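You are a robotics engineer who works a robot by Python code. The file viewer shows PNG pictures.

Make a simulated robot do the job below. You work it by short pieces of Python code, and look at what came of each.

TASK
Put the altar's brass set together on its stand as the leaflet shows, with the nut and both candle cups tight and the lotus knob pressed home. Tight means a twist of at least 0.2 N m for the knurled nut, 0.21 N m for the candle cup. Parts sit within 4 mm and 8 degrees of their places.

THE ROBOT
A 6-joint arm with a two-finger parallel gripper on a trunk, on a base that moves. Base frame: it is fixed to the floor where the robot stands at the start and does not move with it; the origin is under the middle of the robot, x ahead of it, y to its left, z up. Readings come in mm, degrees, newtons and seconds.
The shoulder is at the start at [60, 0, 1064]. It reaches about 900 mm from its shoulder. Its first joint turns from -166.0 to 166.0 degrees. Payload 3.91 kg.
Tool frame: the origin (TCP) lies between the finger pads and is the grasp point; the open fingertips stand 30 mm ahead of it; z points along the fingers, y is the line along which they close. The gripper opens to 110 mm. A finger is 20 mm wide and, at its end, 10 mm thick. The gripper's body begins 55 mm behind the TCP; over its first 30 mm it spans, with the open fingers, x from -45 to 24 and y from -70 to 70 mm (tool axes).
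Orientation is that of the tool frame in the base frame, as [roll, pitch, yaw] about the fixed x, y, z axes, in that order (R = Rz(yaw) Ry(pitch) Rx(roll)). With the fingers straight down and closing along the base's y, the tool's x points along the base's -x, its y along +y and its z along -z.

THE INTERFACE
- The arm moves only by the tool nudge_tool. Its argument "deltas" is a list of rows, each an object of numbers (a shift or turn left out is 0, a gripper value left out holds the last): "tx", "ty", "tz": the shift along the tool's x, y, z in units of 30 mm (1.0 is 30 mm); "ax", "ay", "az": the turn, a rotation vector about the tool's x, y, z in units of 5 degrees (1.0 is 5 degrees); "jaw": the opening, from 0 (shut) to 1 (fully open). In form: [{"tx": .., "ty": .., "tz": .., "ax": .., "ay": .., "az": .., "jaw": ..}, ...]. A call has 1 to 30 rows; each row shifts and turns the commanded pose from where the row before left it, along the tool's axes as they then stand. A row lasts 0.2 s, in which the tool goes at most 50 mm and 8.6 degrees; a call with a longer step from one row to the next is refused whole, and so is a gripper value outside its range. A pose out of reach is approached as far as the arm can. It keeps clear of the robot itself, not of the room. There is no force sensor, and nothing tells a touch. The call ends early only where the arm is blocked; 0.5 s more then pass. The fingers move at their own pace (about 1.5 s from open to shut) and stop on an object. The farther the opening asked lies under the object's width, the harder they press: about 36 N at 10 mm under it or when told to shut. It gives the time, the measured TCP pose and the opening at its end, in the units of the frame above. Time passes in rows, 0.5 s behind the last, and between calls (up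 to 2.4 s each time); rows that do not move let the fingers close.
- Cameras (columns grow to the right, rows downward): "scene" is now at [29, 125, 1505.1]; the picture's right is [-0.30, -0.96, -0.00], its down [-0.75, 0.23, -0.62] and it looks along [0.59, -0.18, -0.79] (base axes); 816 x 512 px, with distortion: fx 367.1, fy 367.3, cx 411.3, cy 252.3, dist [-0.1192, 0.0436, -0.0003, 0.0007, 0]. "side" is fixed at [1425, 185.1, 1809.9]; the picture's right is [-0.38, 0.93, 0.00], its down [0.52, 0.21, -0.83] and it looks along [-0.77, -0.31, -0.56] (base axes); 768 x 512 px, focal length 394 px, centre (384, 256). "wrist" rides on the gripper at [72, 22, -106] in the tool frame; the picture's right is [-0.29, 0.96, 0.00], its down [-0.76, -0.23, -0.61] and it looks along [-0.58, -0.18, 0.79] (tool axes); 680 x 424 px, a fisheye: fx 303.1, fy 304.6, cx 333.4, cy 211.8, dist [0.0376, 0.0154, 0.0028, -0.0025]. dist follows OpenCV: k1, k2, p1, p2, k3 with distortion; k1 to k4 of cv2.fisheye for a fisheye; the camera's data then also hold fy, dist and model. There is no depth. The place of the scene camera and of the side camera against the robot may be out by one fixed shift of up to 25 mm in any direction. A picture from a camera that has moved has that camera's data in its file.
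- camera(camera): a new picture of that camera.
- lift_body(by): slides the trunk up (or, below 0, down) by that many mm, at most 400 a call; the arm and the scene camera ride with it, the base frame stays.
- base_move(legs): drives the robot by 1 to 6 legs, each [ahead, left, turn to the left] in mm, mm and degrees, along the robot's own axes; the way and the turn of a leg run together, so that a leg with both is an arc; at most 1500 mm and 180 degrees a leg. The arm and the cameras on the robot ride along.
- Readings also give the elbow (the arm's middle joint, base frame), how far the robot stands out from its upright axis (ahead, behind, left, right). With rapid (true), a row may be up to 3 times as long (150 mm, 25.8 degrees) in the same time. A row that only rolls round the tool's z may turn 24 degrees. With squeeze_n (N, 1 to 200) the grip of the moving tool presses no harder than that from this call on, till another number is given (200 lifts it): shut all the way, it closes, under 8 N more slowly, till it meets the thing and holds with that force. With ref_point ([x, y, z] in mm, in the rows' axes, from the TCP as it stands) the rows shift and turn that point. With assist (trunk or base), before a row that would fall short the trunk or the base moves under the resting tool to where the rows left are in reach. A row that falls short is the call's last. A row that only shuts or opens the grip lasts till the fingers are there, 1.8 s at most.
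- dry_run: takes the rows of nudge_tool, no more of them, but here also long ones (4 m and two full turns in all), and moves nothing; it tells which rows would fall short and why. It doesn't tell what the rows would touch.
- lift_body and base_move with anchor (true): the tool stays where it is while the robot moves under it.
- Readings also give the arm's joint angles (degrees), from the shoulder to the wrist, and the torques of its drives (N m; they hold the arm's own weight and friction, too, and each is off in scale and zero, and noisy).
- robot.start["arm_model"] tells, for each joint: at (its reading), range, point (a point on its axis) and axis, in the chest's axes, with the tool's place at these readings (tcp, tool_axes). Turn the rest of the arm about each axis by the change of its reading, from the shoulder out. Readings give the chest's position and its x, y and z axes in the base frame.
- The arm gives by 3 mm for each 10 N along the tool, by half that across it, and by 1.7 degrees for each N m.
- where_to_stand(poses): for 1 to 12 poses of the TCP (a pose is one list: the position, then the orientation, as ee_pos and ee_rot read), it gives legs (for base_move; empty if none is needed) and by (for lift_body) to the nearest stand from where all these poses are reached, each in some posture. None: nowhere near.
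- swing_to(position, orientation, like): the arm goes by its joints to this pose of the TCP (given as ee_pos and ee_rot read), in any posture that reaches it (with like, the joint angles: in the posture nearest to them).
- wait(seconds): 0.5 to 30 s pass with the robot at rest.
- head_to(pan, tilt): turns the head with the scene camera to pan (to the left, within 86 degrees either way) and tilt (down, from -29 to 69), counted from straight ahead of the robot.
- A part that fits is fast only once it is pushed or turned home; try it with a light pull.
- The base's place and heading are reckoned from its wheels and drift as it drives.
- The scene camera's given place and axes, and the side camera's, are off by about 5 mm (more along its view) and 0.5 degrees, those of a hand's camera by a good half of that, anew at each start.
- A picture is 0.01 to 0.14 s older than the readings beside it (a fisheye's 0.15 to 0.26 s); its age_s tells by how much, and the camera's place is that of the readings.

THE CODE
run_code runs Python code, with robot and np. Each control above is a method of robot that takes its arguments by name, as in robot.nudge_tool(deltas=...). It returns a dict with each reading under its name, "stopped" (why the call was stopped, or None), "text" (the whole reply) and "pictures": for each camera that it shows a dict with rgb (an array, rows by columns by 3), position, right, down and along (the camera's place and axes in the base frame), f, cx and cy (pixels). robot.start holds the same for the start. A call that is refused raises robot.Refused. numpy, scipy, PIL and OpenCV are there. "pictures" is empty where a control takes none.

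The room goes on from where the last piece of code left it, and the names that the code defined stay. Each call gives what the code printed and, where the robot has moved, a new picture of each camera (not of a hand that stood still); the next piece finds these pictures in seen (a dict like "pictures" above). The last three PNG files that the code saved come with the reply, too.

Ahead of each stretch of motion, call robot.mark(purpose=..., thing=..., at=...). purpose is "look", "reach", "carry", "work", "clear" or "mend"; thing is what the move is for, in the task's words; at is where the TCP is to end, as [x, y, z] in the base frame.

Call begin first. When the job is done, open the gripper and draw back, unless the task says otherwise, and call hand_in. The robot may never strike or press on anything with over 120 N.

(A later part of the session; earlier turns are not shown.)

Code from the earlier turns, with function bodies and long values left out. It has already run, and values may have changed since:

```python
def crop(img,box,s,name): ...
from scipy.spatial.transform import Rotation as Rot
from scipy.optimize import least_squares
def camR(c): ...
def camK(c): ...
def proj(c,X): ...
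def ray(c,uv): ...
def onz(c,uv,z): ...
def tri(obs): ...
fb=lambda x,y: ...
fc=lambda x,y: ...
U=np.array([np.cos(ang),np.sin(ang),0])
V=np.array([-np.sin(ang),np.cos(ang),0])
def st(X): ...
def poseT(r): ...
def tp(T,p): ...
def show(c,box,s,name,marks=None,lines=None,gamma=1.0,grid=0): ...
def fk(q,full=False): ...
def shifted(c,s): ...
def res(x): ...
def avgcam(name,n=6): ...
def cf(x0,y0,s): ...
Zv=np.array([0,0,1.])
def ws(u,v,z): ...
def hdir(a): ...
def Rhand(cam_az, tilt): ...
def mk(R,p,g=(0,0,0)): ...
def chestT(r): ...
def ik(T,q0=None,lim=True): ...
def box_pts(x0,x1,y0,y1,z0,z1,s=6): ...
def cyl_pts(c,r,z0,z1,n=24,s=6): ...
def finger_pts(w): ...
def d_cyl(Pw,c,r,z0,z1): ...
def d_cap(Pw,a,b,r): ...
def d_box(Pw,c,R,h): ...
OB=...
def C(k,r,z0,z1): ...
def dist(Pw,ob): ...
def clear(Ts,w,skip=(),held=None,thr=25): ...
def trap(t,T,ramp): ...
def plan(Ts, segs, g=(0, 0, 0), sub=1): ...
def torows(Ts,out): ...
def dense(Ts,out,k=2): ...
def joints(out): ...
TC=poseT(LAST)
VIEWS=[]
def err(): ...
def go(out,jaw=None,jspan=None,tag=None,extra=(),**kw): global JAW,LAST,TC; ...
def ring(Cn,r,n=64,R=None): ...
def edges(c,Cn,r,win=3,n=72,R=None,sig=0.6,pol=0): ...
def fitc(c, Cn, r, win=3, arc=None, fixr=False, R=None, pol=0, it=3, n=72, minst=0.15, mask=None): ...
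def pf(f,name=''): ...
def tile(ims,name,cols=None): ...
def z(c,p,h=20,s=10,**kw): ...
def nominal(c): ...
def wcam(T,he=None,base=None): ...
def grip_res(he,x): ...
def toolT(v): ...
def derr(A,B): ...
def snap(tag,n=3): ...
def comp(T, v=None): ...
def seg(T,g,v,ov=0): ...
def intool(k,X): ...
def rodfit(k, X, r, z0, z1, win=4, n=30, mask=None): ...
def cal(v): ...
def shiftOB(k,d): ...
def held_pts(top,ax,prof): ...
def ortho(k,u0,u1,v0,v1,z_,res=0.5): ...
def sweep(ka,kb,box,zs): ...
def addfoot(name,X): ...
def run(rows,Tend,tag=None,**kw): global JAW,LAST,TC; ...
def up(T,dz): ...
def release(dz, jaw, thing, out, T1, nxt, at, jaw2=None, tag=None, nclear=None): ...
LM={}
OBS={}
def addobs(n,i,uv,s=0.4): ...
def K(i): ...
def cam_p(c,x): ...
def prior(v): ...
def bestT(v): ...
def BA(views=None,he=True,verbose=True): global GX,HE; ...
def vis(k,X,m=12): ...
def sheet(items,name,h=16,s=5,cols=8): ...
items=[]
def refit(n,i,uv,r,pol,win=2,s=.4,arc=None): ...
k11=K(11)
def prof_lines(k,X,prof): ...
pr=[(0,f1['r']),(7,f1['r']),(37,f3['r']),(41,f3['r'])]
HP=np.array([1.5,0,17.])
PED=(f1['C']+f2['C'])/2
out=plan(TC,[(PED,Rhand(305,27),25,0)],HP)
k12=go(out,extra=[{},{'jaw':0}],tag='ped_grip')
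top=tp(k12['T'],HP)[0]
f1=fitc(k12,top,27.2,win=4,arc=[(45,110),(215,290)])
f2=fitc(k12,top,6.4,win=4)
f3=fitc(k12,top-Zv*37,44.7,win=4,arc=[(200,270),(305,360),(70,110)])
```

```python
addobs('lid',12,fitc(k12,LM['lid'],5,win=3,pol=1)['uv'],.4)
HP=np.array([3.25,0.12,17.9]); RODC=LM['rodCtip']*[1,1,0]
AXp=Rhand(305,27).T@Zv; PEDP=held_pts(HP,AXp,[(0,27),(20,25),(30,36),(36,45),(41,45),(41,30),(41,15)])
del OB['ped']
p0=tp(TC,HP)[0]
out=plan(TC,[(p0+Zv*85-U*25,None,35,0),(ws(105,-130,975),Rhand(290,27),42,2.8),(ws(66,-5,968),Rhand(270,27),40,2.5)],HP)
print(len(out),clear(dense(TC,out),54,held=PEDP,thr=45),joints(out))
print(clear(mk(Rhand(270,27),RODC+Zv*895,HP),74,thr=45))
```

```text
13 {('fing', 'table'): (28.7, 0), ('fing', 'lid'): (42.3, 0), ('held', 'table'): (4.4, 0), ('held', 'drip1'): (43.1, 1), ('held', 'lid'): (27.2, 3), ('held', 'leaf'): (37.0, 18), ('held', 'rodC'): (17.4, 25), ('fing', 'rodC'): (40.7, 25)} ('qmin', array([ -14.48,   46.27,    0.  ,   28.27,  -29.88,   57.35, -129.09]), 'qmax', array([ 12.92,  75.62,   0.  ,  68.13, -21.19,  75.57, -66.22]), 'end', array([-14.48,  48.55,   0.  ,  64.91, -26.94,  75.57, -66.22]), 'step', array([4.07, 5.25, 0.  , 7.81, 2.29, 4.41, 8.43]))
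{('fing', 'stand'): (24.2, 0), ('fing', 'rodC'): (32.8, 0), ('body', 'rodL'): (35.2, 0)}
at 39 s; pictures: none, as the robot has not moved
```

```python
robot.mark(purpose='carry',thing='burner pedestal',at=mk(Rhand(270,27),RODC+Zv*895,HP)[:3,3].tolist())
k13=go(out,tag='ped_beside')
top=tp(k13['T'],HP)[0];print(st(top))
f2=fitc(k13,top,6.5,win=3);pf(f2);f3=fitc(k13,top-Zv*37,44.9,win=3,arc=[(200,270),(305,360),(70,110)]);pf(f3,'rim')
ft=fitc(k13,LM['rodCtip'],3,win=3.5,pol=-1);pf(ft,'tip')
show(k13,(250,80,490,260),5,'a.png',lines=[ft['line'],f2['line'],f3['line']],marks=proj(k13,RODC+Zv*854.5),grid=10)
```

```text
t 43.0 stopped None w 53.2 err ([-1.61, -1.67, -1.17], [-0.2, 0.36, 0.22]) q [-14.4, 48.7, 0.0, 64.9, -27.1, 75.6, -66.6] tq [0.8, -22.12, -0.04, -7.54, -0.67, 0.3, 0.06] chest [186.5, -85.1, 1064.5]
 view 13 ped_beside cam-cmd ([-1.23, 0.07, -1.7], [0.0, 0.26, 0.24])
[ 65.64  -5.79 967.78]
 uv [329.2, 172.13] st [65.6, -5.76, 967.78] r 6.61 mad 0.05 n 72
rim uv [337.49, 168.18] st [66.02, -5.78, 930.78] r 44.76 mad 0.06 n 31
tip uv [439.48, 149.2] st [2.3, -1.68, 917.32] r 3.23 mad 0.06 n 72
at 43 s; pictures: scene, wrist, side, a.png
```

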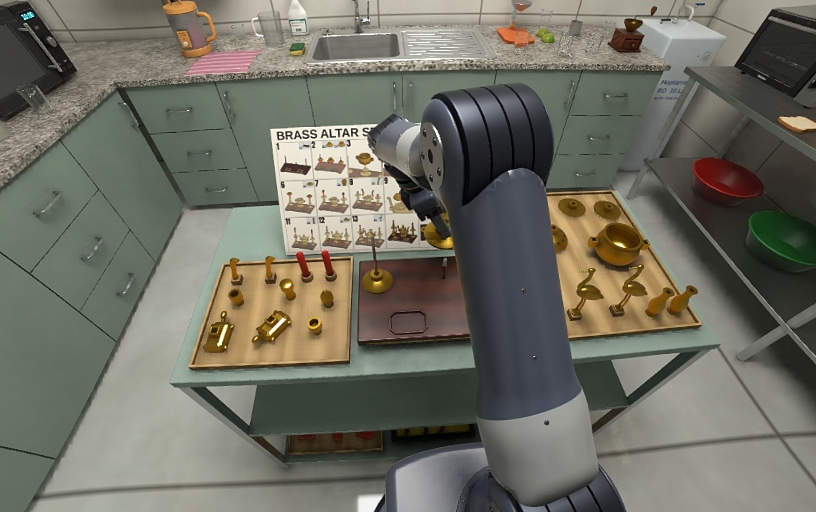

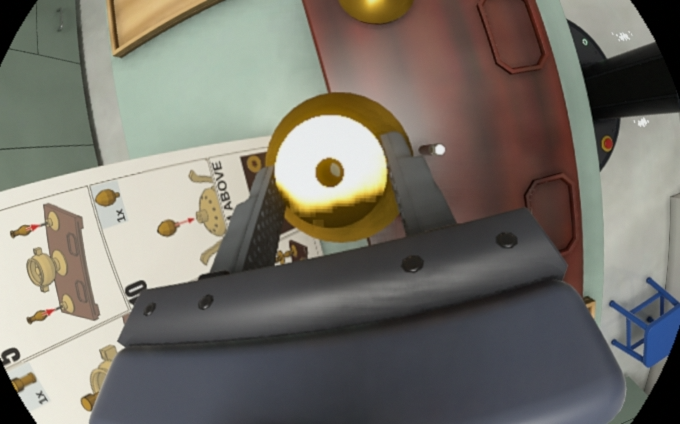

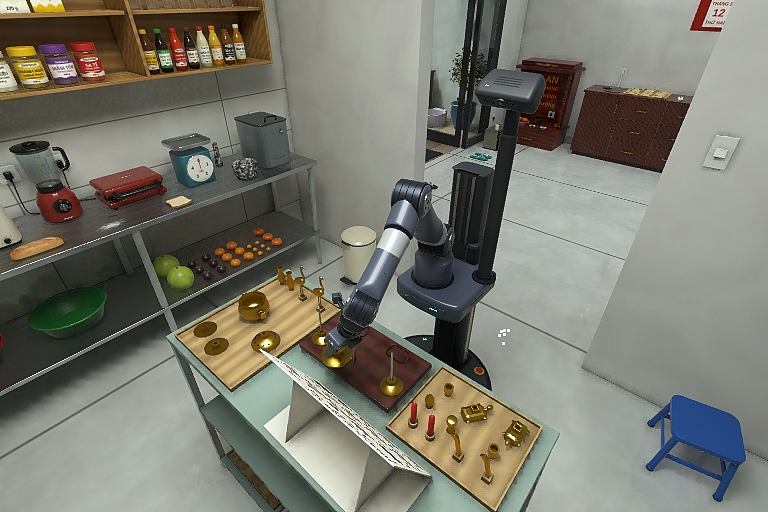

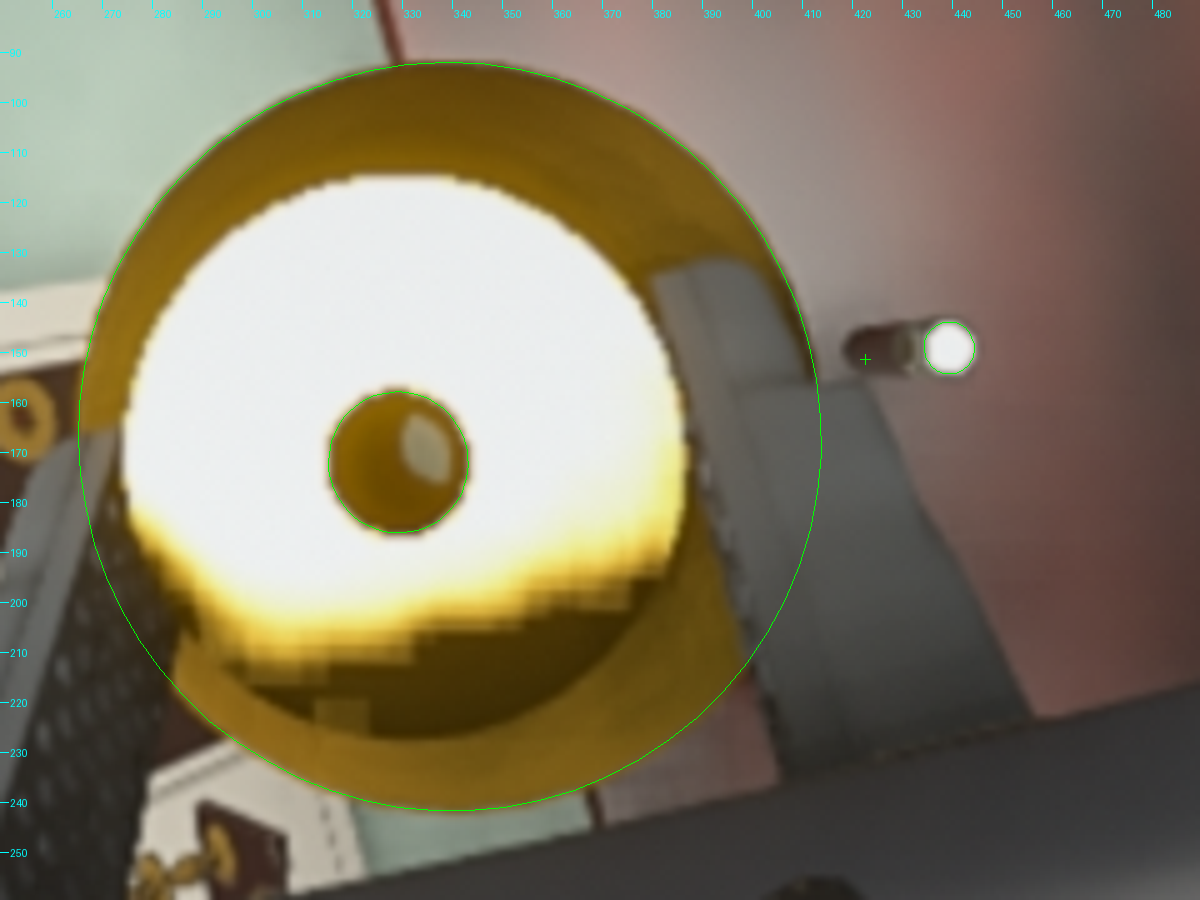

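```python
addobs('rodCtip',13,ft['uv'],.35)
A=ws(2.4,-0.8,0)
out=plan(TC,[(A+Zv*965,None,28,0),(A+Zv*942,None,6,0.3)],HP)
k14=go(out,tag='ped_on')
top=tp(k14['T'],HP)[0];print(st(top))
f2=fitc(k14,top,6.5,win=3);pf(f2);f3=fitc(k14,top-Zv*37,44.9,win=3,arc=[(200,270),(305,360),(70,110)]);pf(f3,'rim')
show(k14,(290,130,380,215),8,'a.png',lines=[proj(k14,ring(LM['rodCtip'],3.2))],grid=10)
```

```text
t 45.7 stopped None w 53.2 err ([-1.05, 0.14, -0.57], [-0.2, 0.36, 0.32]) q [-16.8, 43.1, 0.0, 80.6, -28.1, 67.6, -59.7] tq [1.23, -19.69, -0.06, -6.26, -0.67, 0.55, 0.07] chest [186.3, -85.0, 1064.5]
 view 14 ped_on cam-cmd ([-1.09, 2.26, -0.59], [-0.11, 0.39, 0.36])
[  2.2   -0.71 942.18]
 uv [329.23, 172.13] st [2.15, -0.68, 942.18] r 6.63 mad 0.05 n 72
rim uv [337.47, 168.11] st [2.54, -0.78, 905.18] r 44.75 mad 0.08 n 31
at 46 s; pictures: scene, wrist, side, a.png
```

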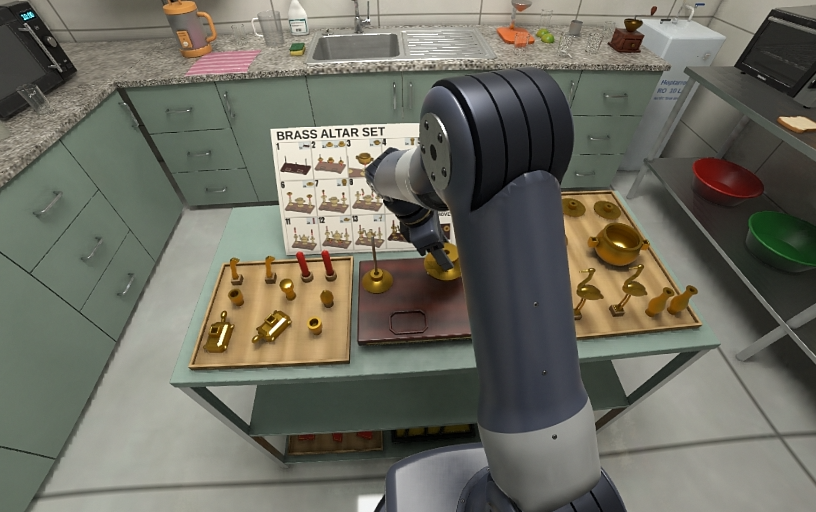

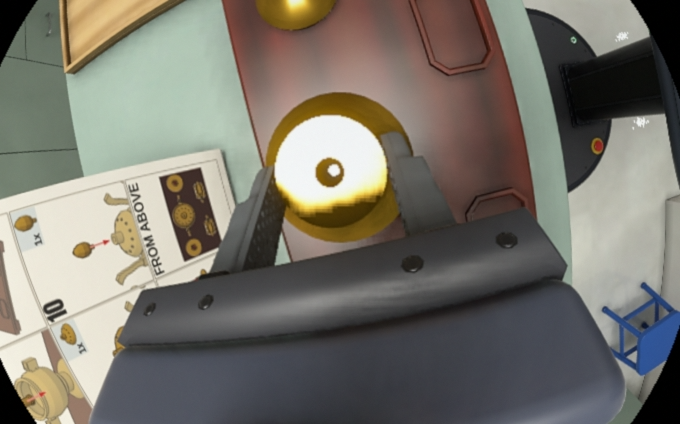

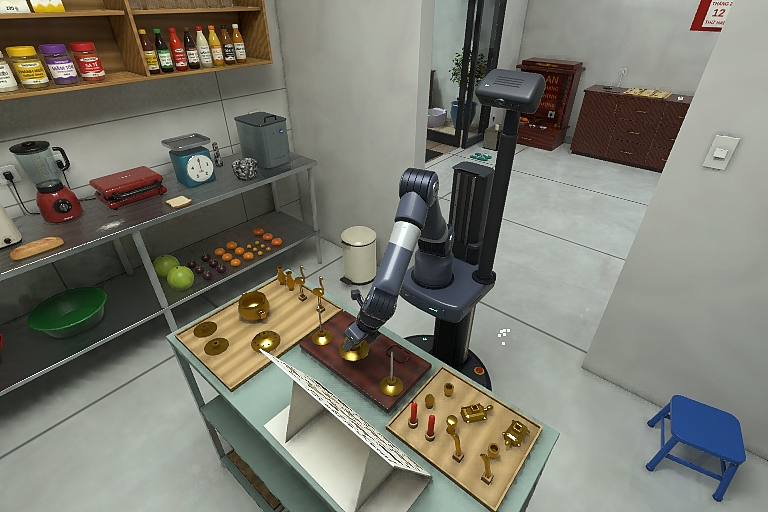

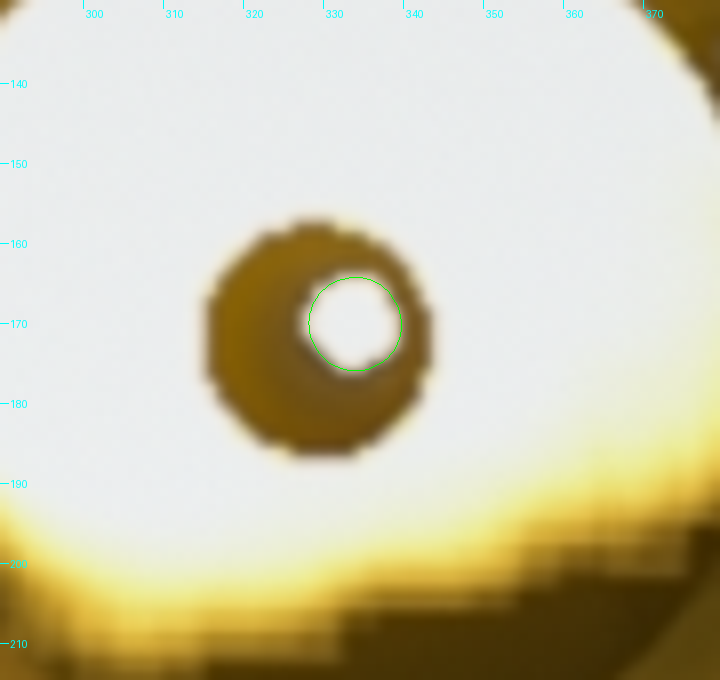

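```python
addobs('rodCtip',14,fitc(k14,LM['rodCtip'],3.2,win=2,pol=-1)['uv'],.35)
A=ws(2.7,-0.7,0)
out=plan(TC,[(A+Zv*903,None,22,0),(A+Zv*894.8,None,6,1.5)],HP)
k15=go(out,tag='ped_down')
ft=fitc(k15,LM['rodCtip'],3.2,win=4,pol=-1);pf(ft,'tip')
BW=(LM['sockL']+LM['sockR'])/2; print(st(BW))
ims=[]
for i in(3,4,5,11):
    k=K(i); Xb=BW*[1,1,0]
    ims.append(z(k,proj(k,Xb+Zv*875)[0],80,4,grid=0,lines=[proj(k,ring(Xb+Zv*893,47)),(proj(k,ring(Xb+Zv*868,56)),1)],marks=proj(k,[LM['sockL'],LM['sockR']])))
tile(ims,'a.png',2)
```

```text
t 46.9 stopped None w 53.2 err ([-0.99, 1.52, -0.47], [-0.2, 0.36, 0.32]) q [-16.8, 48.0, 0.0, 81.7, -29.4, 62.4, -56.6] tq [1.38, -18.94, 0.03, -5.63, -0.39, 0.69, 0.1] chest [186.4, -85.0, 1064.6]
 view 15 ped_down cam-cmd ([-0.09, 0.99, 0.27], [-0.04, 0.29, 0.32])
tip uv [320.22, 176.5] st [3.18, -0.37, 917.32] r 2.95 mad 0.04 n 64
[  66.13 -439.65  879.  ]
at 47 s; pictures: scene, wrist, side, a.png
```

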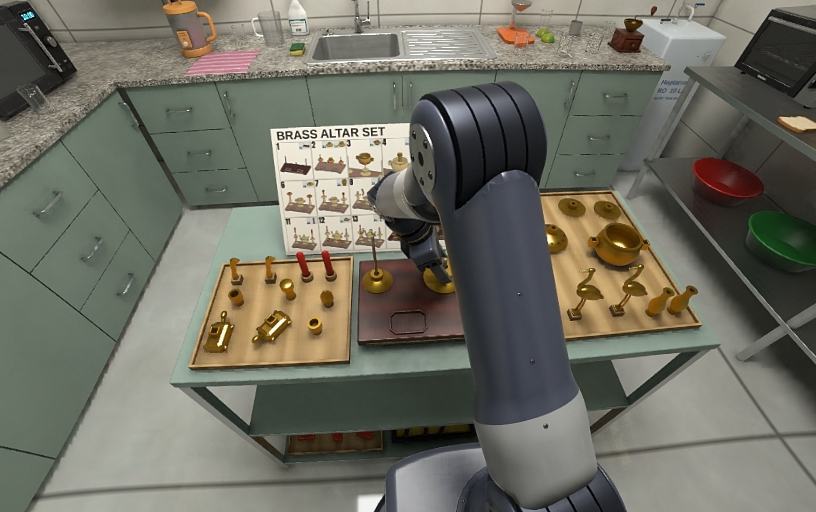

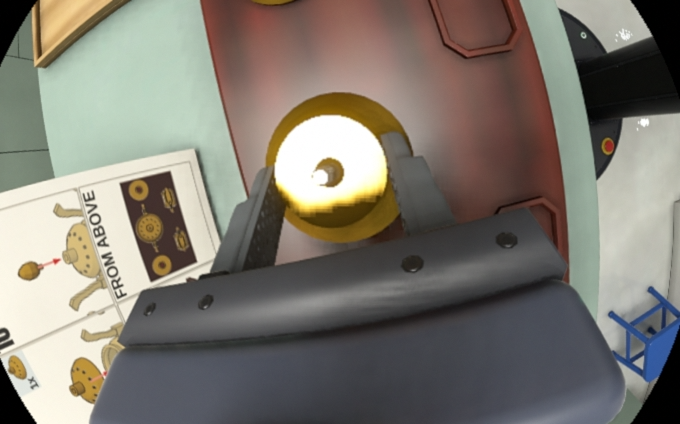

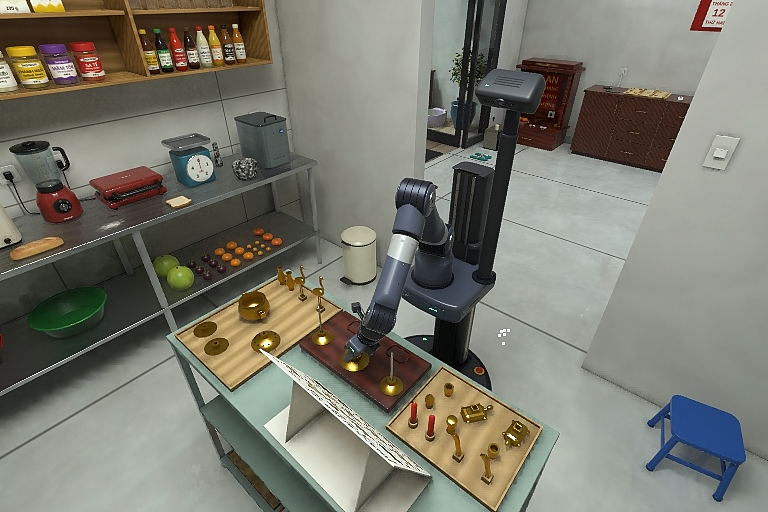

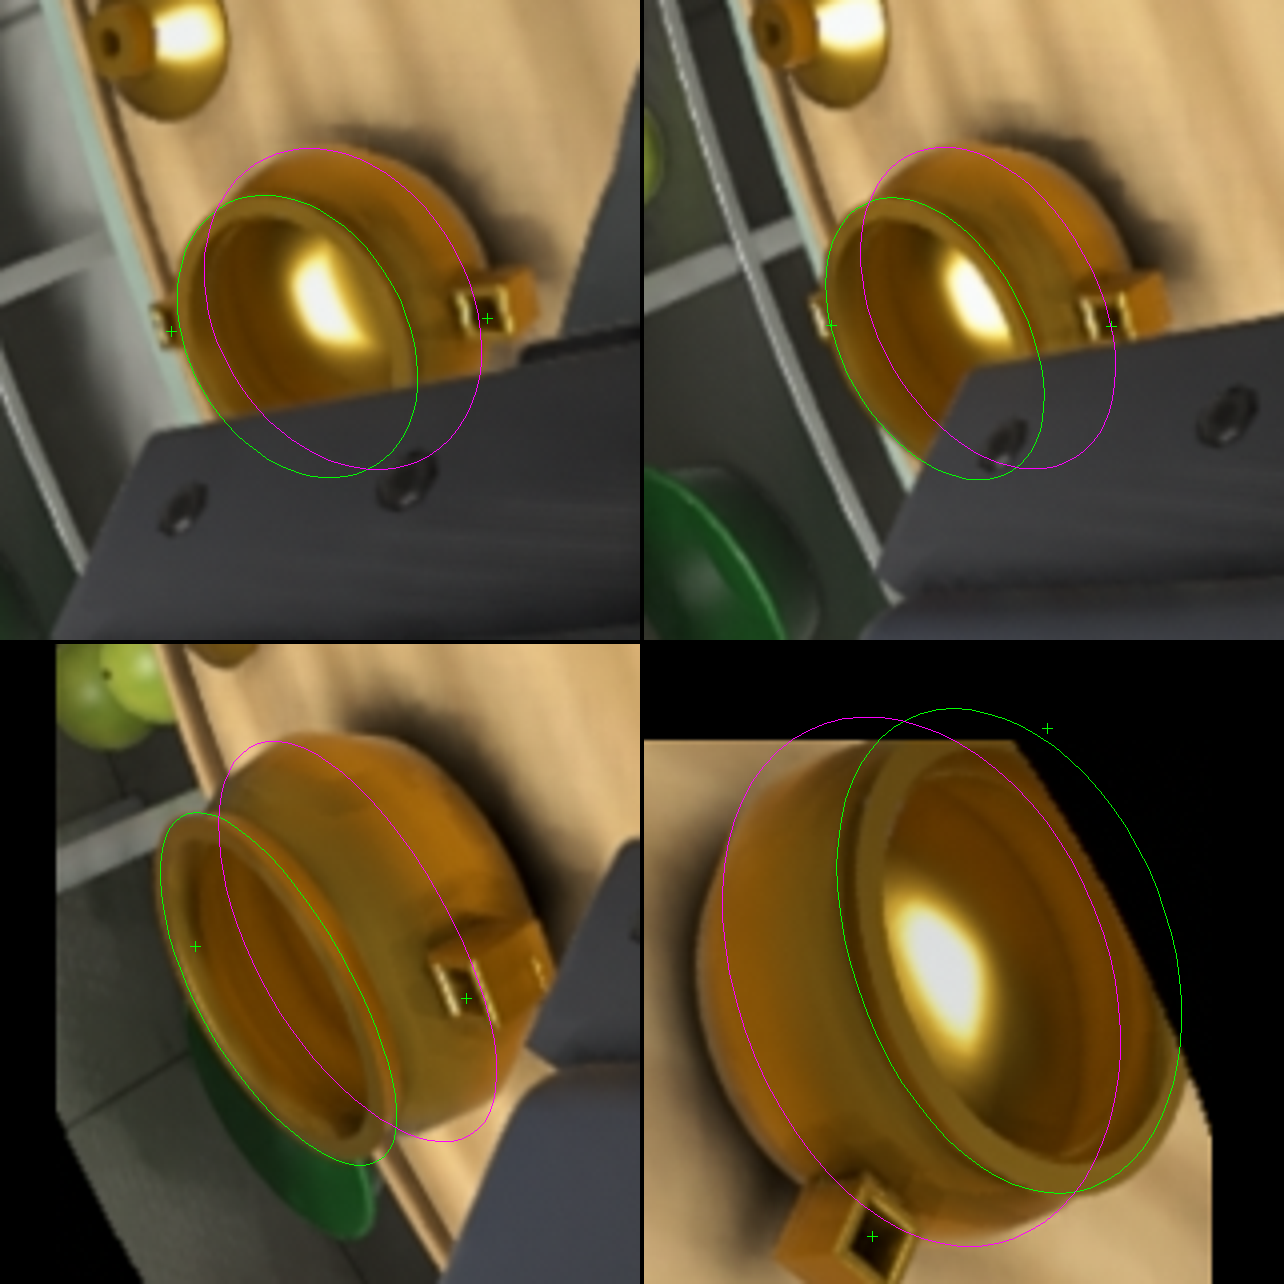

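```python
VIEWS[15]['contact']=False
addobs('rodCtip',15,ft['uv'],.5)
def fit3(ks,Cn,r,win=3,arcs=None,it=3,pol=0):
    # one horizontal circle seen in several views
    x=np.r_[Cn,r]
    for n_ in range(it):
        E=[]
        for j,k in enumerate(ks):
            e,w=edges(k,x[:3],x[3],win if n_==0 else 1.8,96,pol=pol); m=(w>.15)&np.array([vis2(k,p) for p in e])
            if arcs and arcs[j]:
                d=e-proj(k,x[:3]); a=np.degrees(np.arctan2(d[:,1],d[:,0])); mm=np.zeros(len(e),bool)
                for a0,a1 in arcs[j]: mm|=((a-a0)%360)<=((a1-a0)%360)
                m&=mm
            E.append(e[m])
        def f(x):
            o=[]
            for k,e in zip(ks,E):
                L=proj(k,ring(x[:3],x[3],360)); i=((e[:,None]-L[None,:-1])**2).sum(2).argmin(1); t=L[i+1]-L[i]; t/=np.linalg.norm(t,axis=1)[:,None]; d=e-L[i]; o.append(d[:,0]*t[:,1]-d[:,1]*t[:,0])
            return np.concatenate(o)
        s=least_squares(f,x,loss='cauchy',f_scale=.3); x=s.x
    print('fit3',st(x[:3]),'r %.2f mad %.2f'%(x[3],np.median(np.abs(s.fun))),[len(e) for e in E]); return x[:3],x[3]
def vis2(k,uv):
    if not(3<uv[0]<677 and 3<uv[1]<421) or np.hypot(uv[0]-333,uv[1]-212)>352: return False
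    if 112<uv[0]<625 and uv[1]>(286-(uv[0]-141)*0.218 if uv[0]>141 else 286+(141-uv[0])*2) and not(uv[0]>570 and uv[1]<275): return False
    return True
ks=[K(i) for i in(3,4,5,11)]
Cb,rb=fit3(ks,BW*[1,1,0]+Zv*897,40,win=3)
Cb2,rb2=fit3(ks,Cb,47,win=2,arcs=[[(120,250)],[(120,250)],[(120,250)],[(0,70)]])
k=K(5); prof=[(0,47),(4,47),(8,45),(12,48),(20,53),(30,56),(40,54),(50,48)]
tile([z(k,(50,283),22,15,grid=0,lines=prof_lines(k,Cb,prof)),z(k,(88,358),22,15,grid=0,lines=prof_lines(k,Cb,prof)),z(k,(50,283),22,15,grid=0),z(k,(88,358),22,15,grid=0)],'a.png',2)
```

```text
fit3 [  64.49 -438.55  895.68] r 39.86 mad 0.19 [40, 43, 57, 53]
fit3 [  65.87 -438.35  895.27] r 47.14 mad 0.19 [24, 30, 31, 5]
at 47 s; pictures: a.png
```

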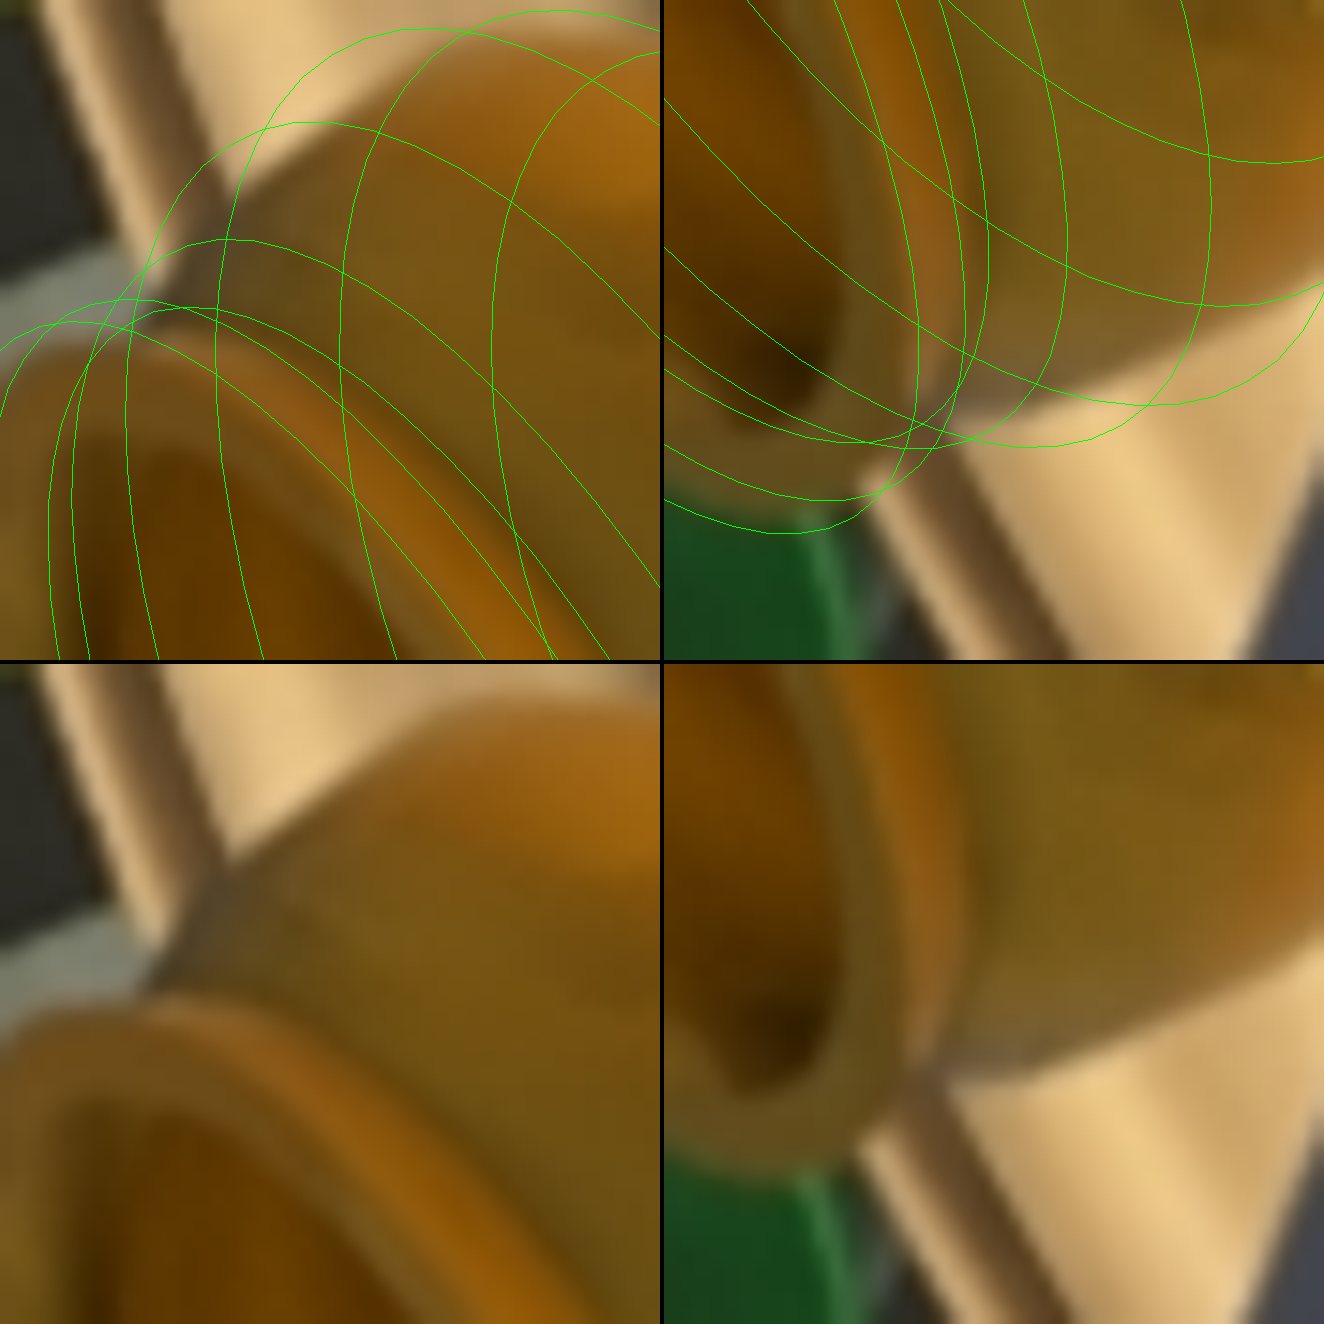

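```python
OB['pedC']=[('cyl',RODC,45,854,862),('cyl',RODC,34,854,869),('cyl',RODC,27,854,896)]; OB['rodC']=[('cyl',RODC,4,850,918)]
BOWL=(Cb+Cb2)/2
def bowlOB(X,ax):
    c=X*[1,1,0];zt=X[2]
    return [('cyl',c,46,zt-60,zt),('cyl',c,49,zt-58,zt-12),('cyl',c,52,zt-55,zt-18),('cyl',c,55.5,zt-50,zt-26)]+[('box',X+s*ax*66-Zv*26,np.c_[ax,np.cross(Zv,ax),Zv],np.array([10,10,11.])) for s in(1,-1)]
OB['bowl']=bowlOB(BOWL,hdir(82.5))
HB=np.array([-.5,0,22.]);RB=Rhand(262.5,8)
T1=up(TC,0.5);p1=tp(T1,HB)[0]
out=plan(T1,[(p1+Zv*135,None,40,0),(BOWL+Zv*125+V*30,RB,46,3.2),(BOWL+Zv*55,None,35,3.5)],HB)
print(len(out),clear(dense(T1,out),np.r_[[72]*6,np.linspace(72,110,2*len(out)-6)],thr=45),joints(out))
print(clear(mk(RB,BOWL,HB),110,thr=45),ik(mk(RB,BOWL,HB),lim=False))
```

```text
17 {('fing', 'stand'): (27.6, 0), ('fing', 'rodC'): (31.6, 0), ('fing', 'pedC'): (8.6, 0), ('body', 'rodL'): (37.0, 0), ('fing', 'rodR'): (23.2, 16)} ('qmin', array([ -16.72,   34.75,    0.  ,   31.06,  -29.12,   62.89, -115.93]), 'qmax', array([ 34.81,  65.43,   0.  ,  81.46,  -7.14,  80.43, -56.74]), 'end', array([  34.81,   65.43,    0.  ,   31.06,   -7.14,   79.94, -115.93]), 'step', array([5.6 , 5.99, 0.  , 8.23, 2.3 , 3.78, 5.4 ]))
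{('fing', 'bowl'): (7.0, 0)} (array([  34.8 ,   68.7 ,    0.  ,   34.21,   -7.34,   73.57, -115.09]), 0.0)
at 47 s; pictures: none, as the robot has not moved
```

```python
T1=TC.copy();p1=tp(T1,HB)[0]
out=plan(T1,[(p1+Zv*140,None,40,0),(BOWL+Zv*125+V*30,RB,46,3.2),(BOWL+Zv*55,None,35,3.5)],HB)
k16=release(0,72,'burner pedestal',out,T1,'burner bowl',mk(RB,BOWL,HB)[:3,3],jaw2=110,tag='bowl_pre',nclear=3)
f1=fitc(k16,BOWL,39.9,win=4,arc=[(150,30)]);pf(f1,'inner');f2=fitc(k16,BOWL,46,win=3,arc=[(150,30)]);pf(f2,'outer')
show(k16,(220,30,480,280),5,'a.png',lines=[f1['line'],f2['line']],marks=proj(k16,[LM['sockL'],LM['sockR'],BOWL-Zv*62]),grid=20)
```

```text
t 47.6 stopped None w 72.4 err ([-2.5, -0.96, -0.27], [-0.3, -0.09, 0.35]) q [-16.9, 47.8, 0.0, 82.0, -29.7, 62.1, -56.1] tq [0.61, -18.29, -0.01, -5.03, -0.28, 0.23, 0.13] chest [186.1, -84.9, 1064.6]
t 52.0 stopped None w 110.1 err ([0.22, 1.56, -0.53], [-0.19, 0.12, 0.09]) q [34.5, 65.1, 0.0, 31.5, -7.5, 79.8, -115.7] tq [0.6, -24.25, 0.0, -7.51, -0.04, -0.18, 0.14] chest [185.9, -85.8, 1064.5]
 view 16 bowl_pre cam-cmd ([0.4, 2.8, 0.67], [-0.03, 0.17, 0.14])
inner uv [338.06, 142.14] st [63.96, -437.02, 895.47] r 39.46 mad 0.12 n 48
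outer uv [338.06, 142.12] st [63.95, -437.03, 895.47] r 46.26 mad 0.07 n 45
at 52 s; pictures: scene, wrist, side, a.png
```

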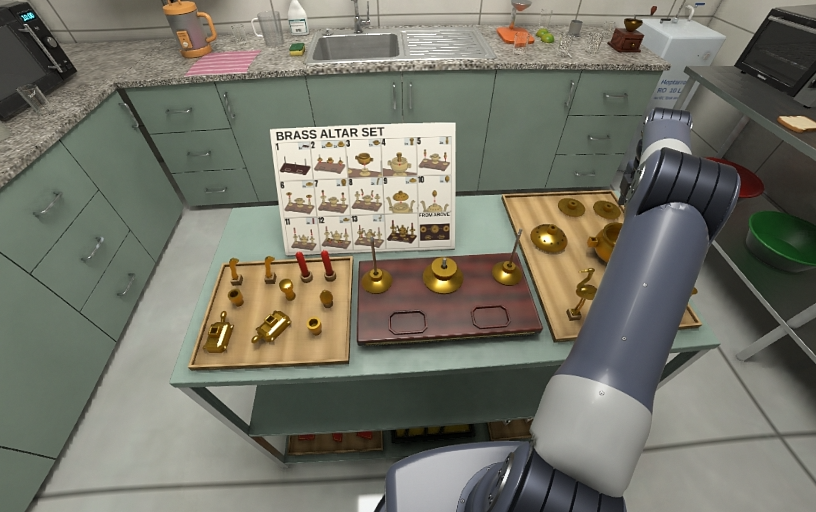

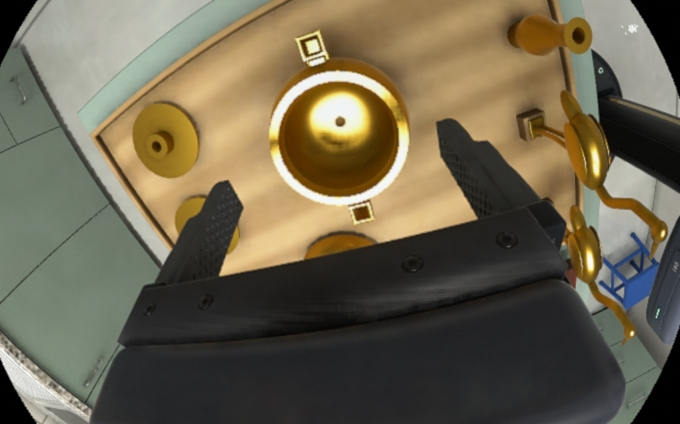

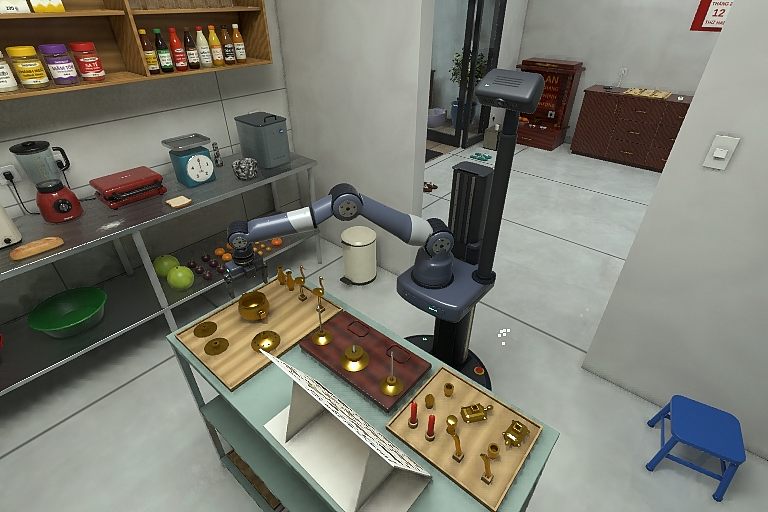

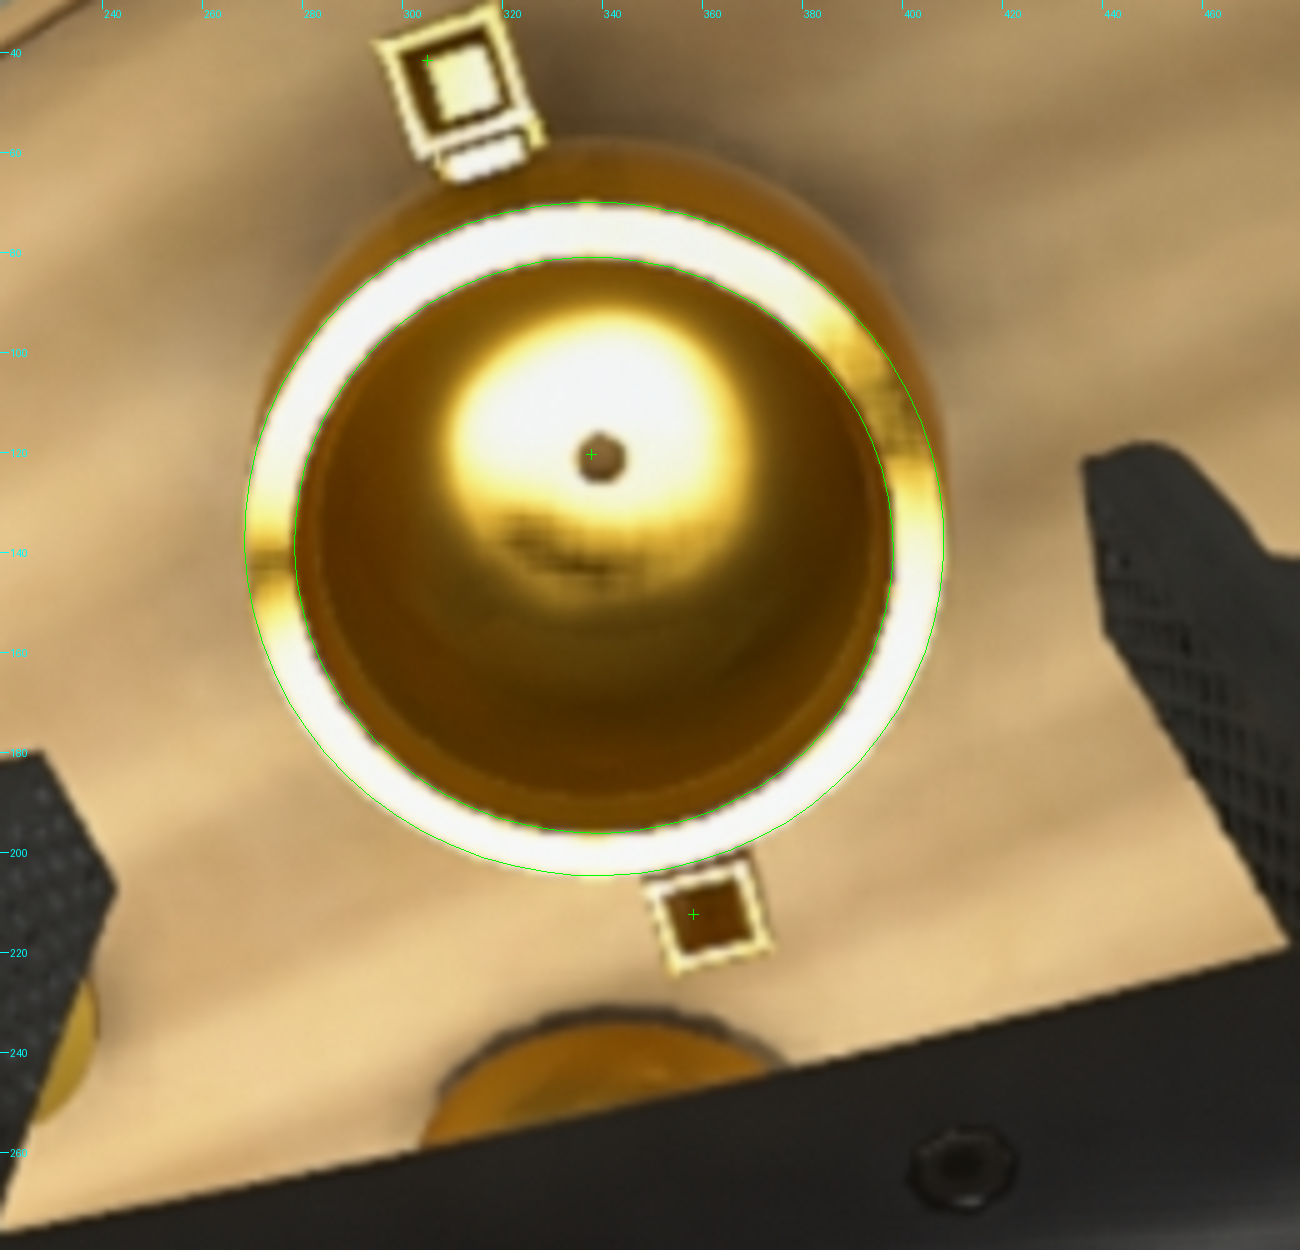

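```python
addobs('sockR',16,(310.9,46.0),.4);addobs('sockL',16,(361.2,212.3),.4)
addobs('sockL',11,(595.3,123.7),.6)
for n,i,r_ in(('drip2',16,5.1),('stem2',16,5.1)):
    addobs(n,i,fitc(k16,LM[n],r_,win=4,pol=1)['uv'],.5)
BA(verbose=False)
k16=K(16); print(st(LM['sockL']),st(LM['sockR']),st(LM['drip2'])); d=st(LM['sockL'])-st(LM['sockR']); azb=np.degrees(np.arctan2(d[1],d[0])); print(azb,np.linalg.norm(d))
Cb,rb=fit3([K(i) for i in(3,4,5,11,16)],BOWL,39.6,win=3)
f1=fitc(k16,Cb,39.5,win=3);pf(f1);fh=fitc(k16,Cb-Zv*62,4.8,win=3);pf(fh,'hole')
BOWL=f1['C']; print(derr(k16['T'],TC))
RB=Rhand(180+azb,8)
out=plan(TC,[(BOWL,RB,22,0)],HB)
k17=go(out,extra=[{},{'jaw':0}],tag='bowl_grip')
top=tp(k17['T'],HB)[0];print(st(top))
f1=fitc(k17,top,39.5,win=5,arc=[(30,150),(210,330)]);pf(f1,'inner');fh=fitc(k17,f1['C']-Zv*62,4.8,win=3);pf(fh,'hole');print(intool(k17,f1['C']),intool(k17,fh['C']))
show(k17,(200,20,480,280),4.5,'a.png',lines=[f1['line'],fh['line']],marks=proj(k17,[LM['sockL'],LM['sockR']]),grid=20)
```

```text
rms 0.44 HE [-1.48  1.06  0.33  0.07 -0.03  0.23] sd [0.44 0.26 0.69 0.07 0.11 0.06] bad []
[  73.63 -374.92  879.01] [  56.01 -501.96  880.9 ] [ 224.42 -495.9   848.58]
82.10471408094064 128.26719923870183
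fit3 [  64.67 -438.51  895.73] r 39.47 mad 0.23 [43, 48, 51, 54, 96]
 uv [338.05, 142.1] st [64.76, -438.49, 895.73] r 39.42 mad 0.09 n 72
hole uv [339.82, 121.29] st [64.9, -438.58, 833.73] r 3.98 mad 0.08 n 72
([1.24, -0.83, 0.43], [-0.12, 0.13, 0.11])
t 54.4 stopped None w 91.4 err ([0.55, 0.85, 1.01], [-0.07, 0.21, -0.03]) q [34.6, 68.2, 0.0, 34.7, -7.6, 73.8, -114.4] tq [1.65, -24.43, 0.03, -7.56, -0.2, -0.17, 0.09] chest [186.0, -85.9, 1064.4]
 view 17 bowl_grip cam-cmd ([0.74, 1.2, 2.26], [0.14, 0.17, -0.07])
[  65.3  -438.42  896.87]
inner uv [330.49, 171.41] st [65.02, -439.93, 896.87] r 39.18 mad 0.06 n 47
hole uv [334.59, 136.86] st [65.23, -439.95, 834.87] r 4.09 mad 0.06 n 72
[ 1.02  0.06 22.21] [-7.61 -0.36 83.61]
at 54 s; pictures: scene, wrist, side, a.png
```

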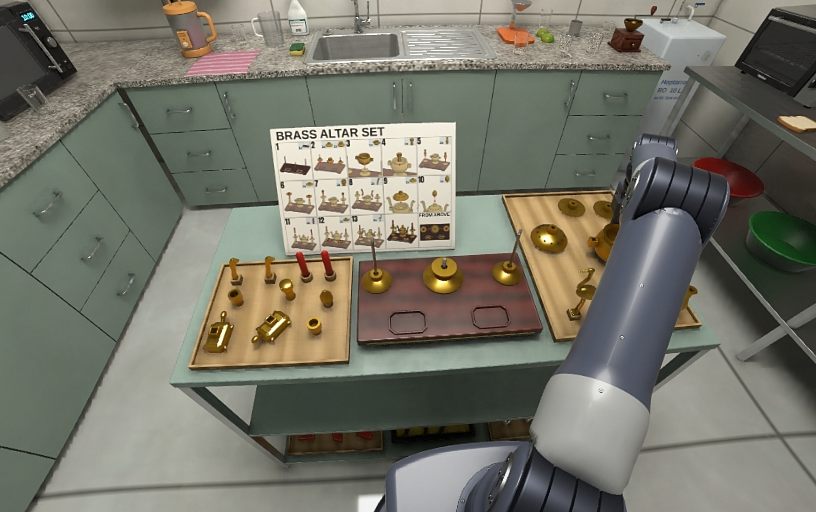

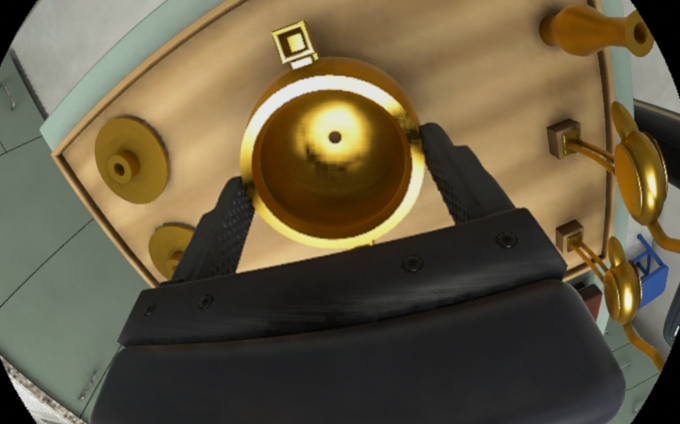

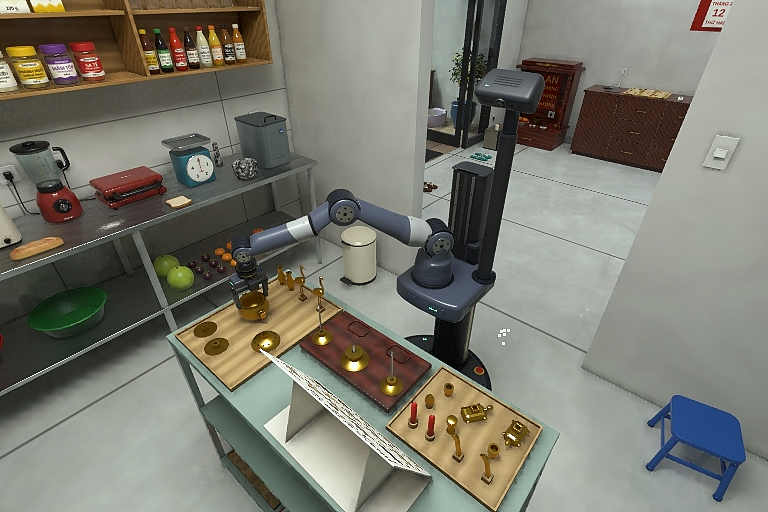

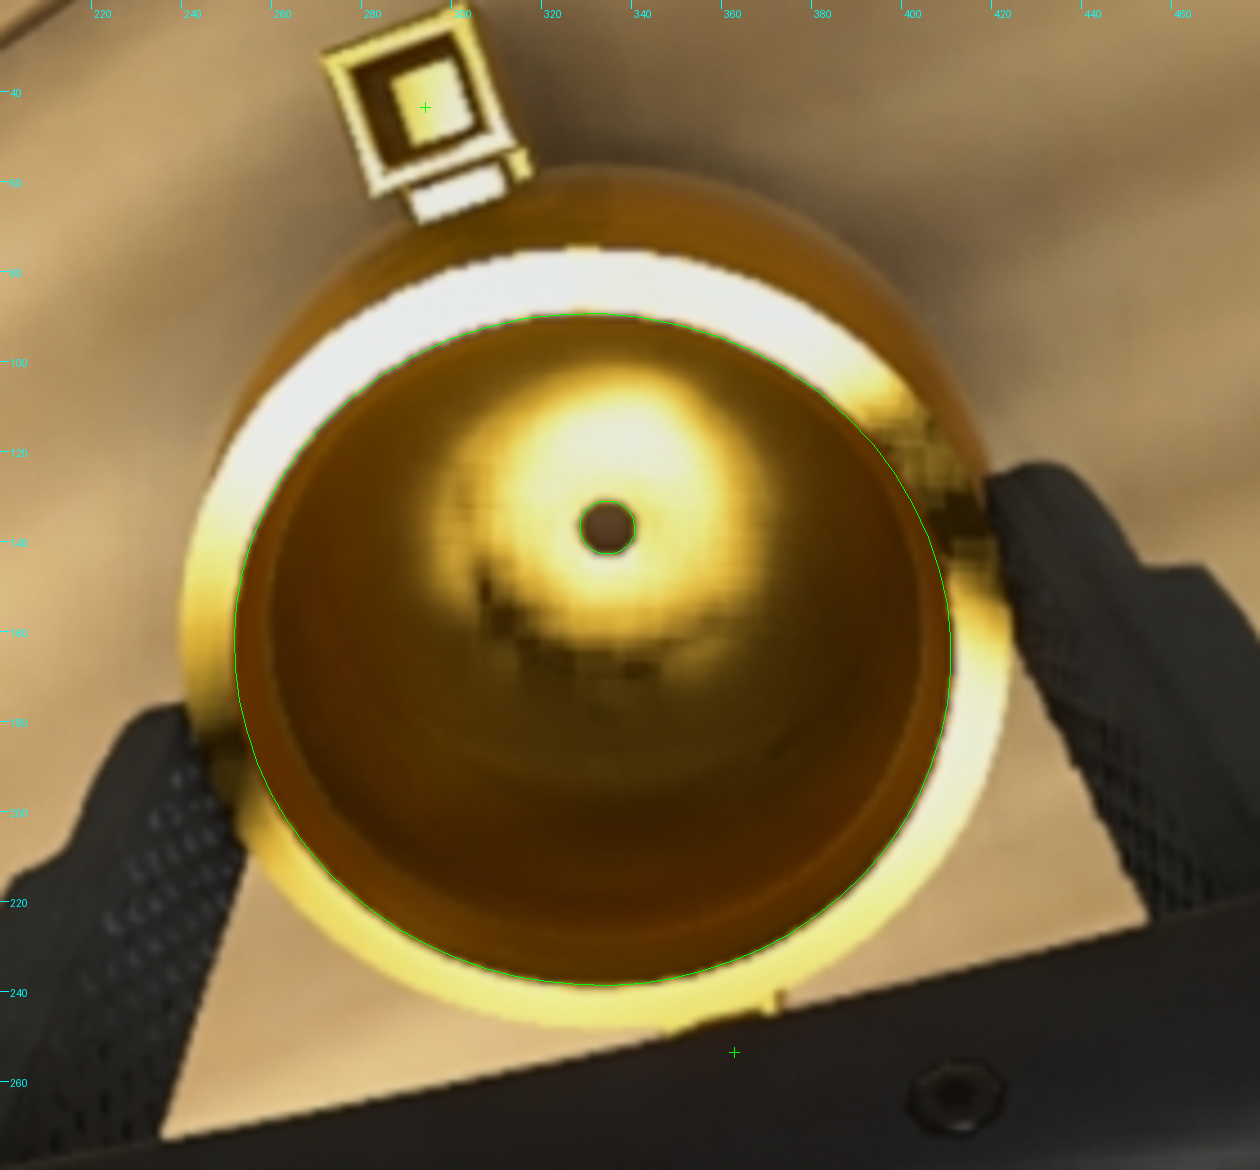

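```python
def held_circle(k,Xt,r,ax,win=3,arc=None,pol=0,fixr=True):
    # circle of known radius on a held part: centre in the tool frame, depth from its size
    f=fitc(k,tp(k['T'],Xt)[0],r,win=win,arc=arc,pol=pol); Cn=k['position']+(f['C']-k['position'])*(r/f['r'] if fixr else 1); return intool(k,Cn),f
HB,_=held_circle(k17,HB,39.42,None,5,[(30,150),(210,330)]); AXb=k17['T'][:3,:3].T@Zv
fh=fitc(k17,tp(k17['T'],HB)[0]-Zv*62,4.1,win=3); HH=intool(k17,fh['C']); print(HB,HH,AXb,(HB-HH)/62)
BOWLP=np.r_[held_pts(HB,AXb,[(0,46),(12,48),(20,52),(35,55.5),(50,50),(60,38),(68,25),(68,12)]),*[box_pts(s*65-10,s*65+10,-10,10,12,38)@Rot.from_euler('y',-8,degrees=True).as_matrix().T+HB for s in(1,-1)]]
del OB['bowl']
p0=tp(TC,HH)[0]
out=plan(TC,[(p0+Zv*100,None,35,0),(ws(86,-160,945),Rhand(268,8),42,2.8),(RODC+Zv*938,Rhand(270,8),36,2.6),(RODC+Zv*927,None,10,1.5)],HH)
print(len(out),clear(dense(TC,out),92,held=BOWLP,thr=45),joints(out))
```

```text
[ 0.6  -0.07 22.98] [-7.93 -0.45 84.39] [ 0.14  0.   -0.99] [ 0.14  0.01 -0.99]
18 {('held', 'table'): (3.1, 0), ('held', 'lid'): (38.9, 0), ('fing', 'rodR'): (9.1, 22), ('held', 'rodR'): (10.4, 23), ('held', 'rodC'): (8.4, 35), ('held', 'pedC'): (24.9, 35)} ('qmin', array([  -8.56,   34.09,    0.  ,   31.32,   -8.6 ,   66.96, -115.42]), 'qmax', array([ 34.74,  68.05,   0.  ,  80.05,  -7.23,  82.36, -77.61]), 'end', array([ -8.56,  34.43,   0.  ,  80.05,  -8.6 ,  66.96, -77.61]), 'step', array([4.01, 3.68, 0.  , 6.24, 0.2 , 3.7 , 3.4 ]))
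at 54 s; pictures: none, as the robot has not moved
```

```python
out=plan(TC,[(p0+Zv*100+U*5,None,35,0),(ws(100,-115,945),Rhand(268,8),42,2.8),(RODC+Zv*938,Rhand(270,8),36,2.6),(RODC+Zv*927,None,10,1.5)],HH)
cl=clear(dense(TC,out),92,held=BOWLP,thr=45);print(len(out),cl)
assert cl[('held','rodR')][0]>18 and cl[('fing','rodR')][0]>18
robot.mark(purpose='carry',thing='burner bowl',at=mk(Rhand(270,8),RODC+Zv*901,HH)[:3,3].tolist())
k18=go(out,tag='bowl_above')
HB2,f1=held_circle(k18,HB,39.42,None,4,[(30,150),(210,330)]);fh=fitc(k18,tp(k18['T'],HH)[0],4.1,win=3);pf(fh,'hole');print(HB2,intool(k18,fh['C']))
tile([z(k18,fh['uv'],14,22,lines=[proj(k18,ring(LM['rodCtip'],3.2)),(fh['line'],1)]),z(k18,fh['uv'],14,22)],'a.png')
```

```text
18 {('held', 'table'): (3.2, 0), ('held', 'lid'): (38.9, 0), ('fing', 'rodR'): (29.1, 22), ('held', 'rodR'): (30.6, 22), ('held', 'rodC'): (8.4, 35), ('held', 'pedC'): (24.9, 35)}
t 59.0 stopped None w 91.4 err ([-0.96, 0.82, -0.97], [-0.1, 0.4, -0.06]) q [-8.7, 34.4, 0.0, 80.2, -8.7, 67.3, -77.4] tq [0.84, -18.96, 0.02, -8.41, -0.13, 0.0, 0.07] chest [186.6, -85.5, 1063.9]
 view 18 bowl_above cam-cmd ([-0.7, 1.87, 0.44], [-0.15, 0.39, -0.02])
hole uv [334.43, 136.36] st [2.54, -0.8, 927.29] r 4.27 mad 0.13 n 70
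[ 0.62  0.08 22.74] [-7.58 -0.45 84.44]
at 59 s; pictures: scene, wrist, side, a.png
```

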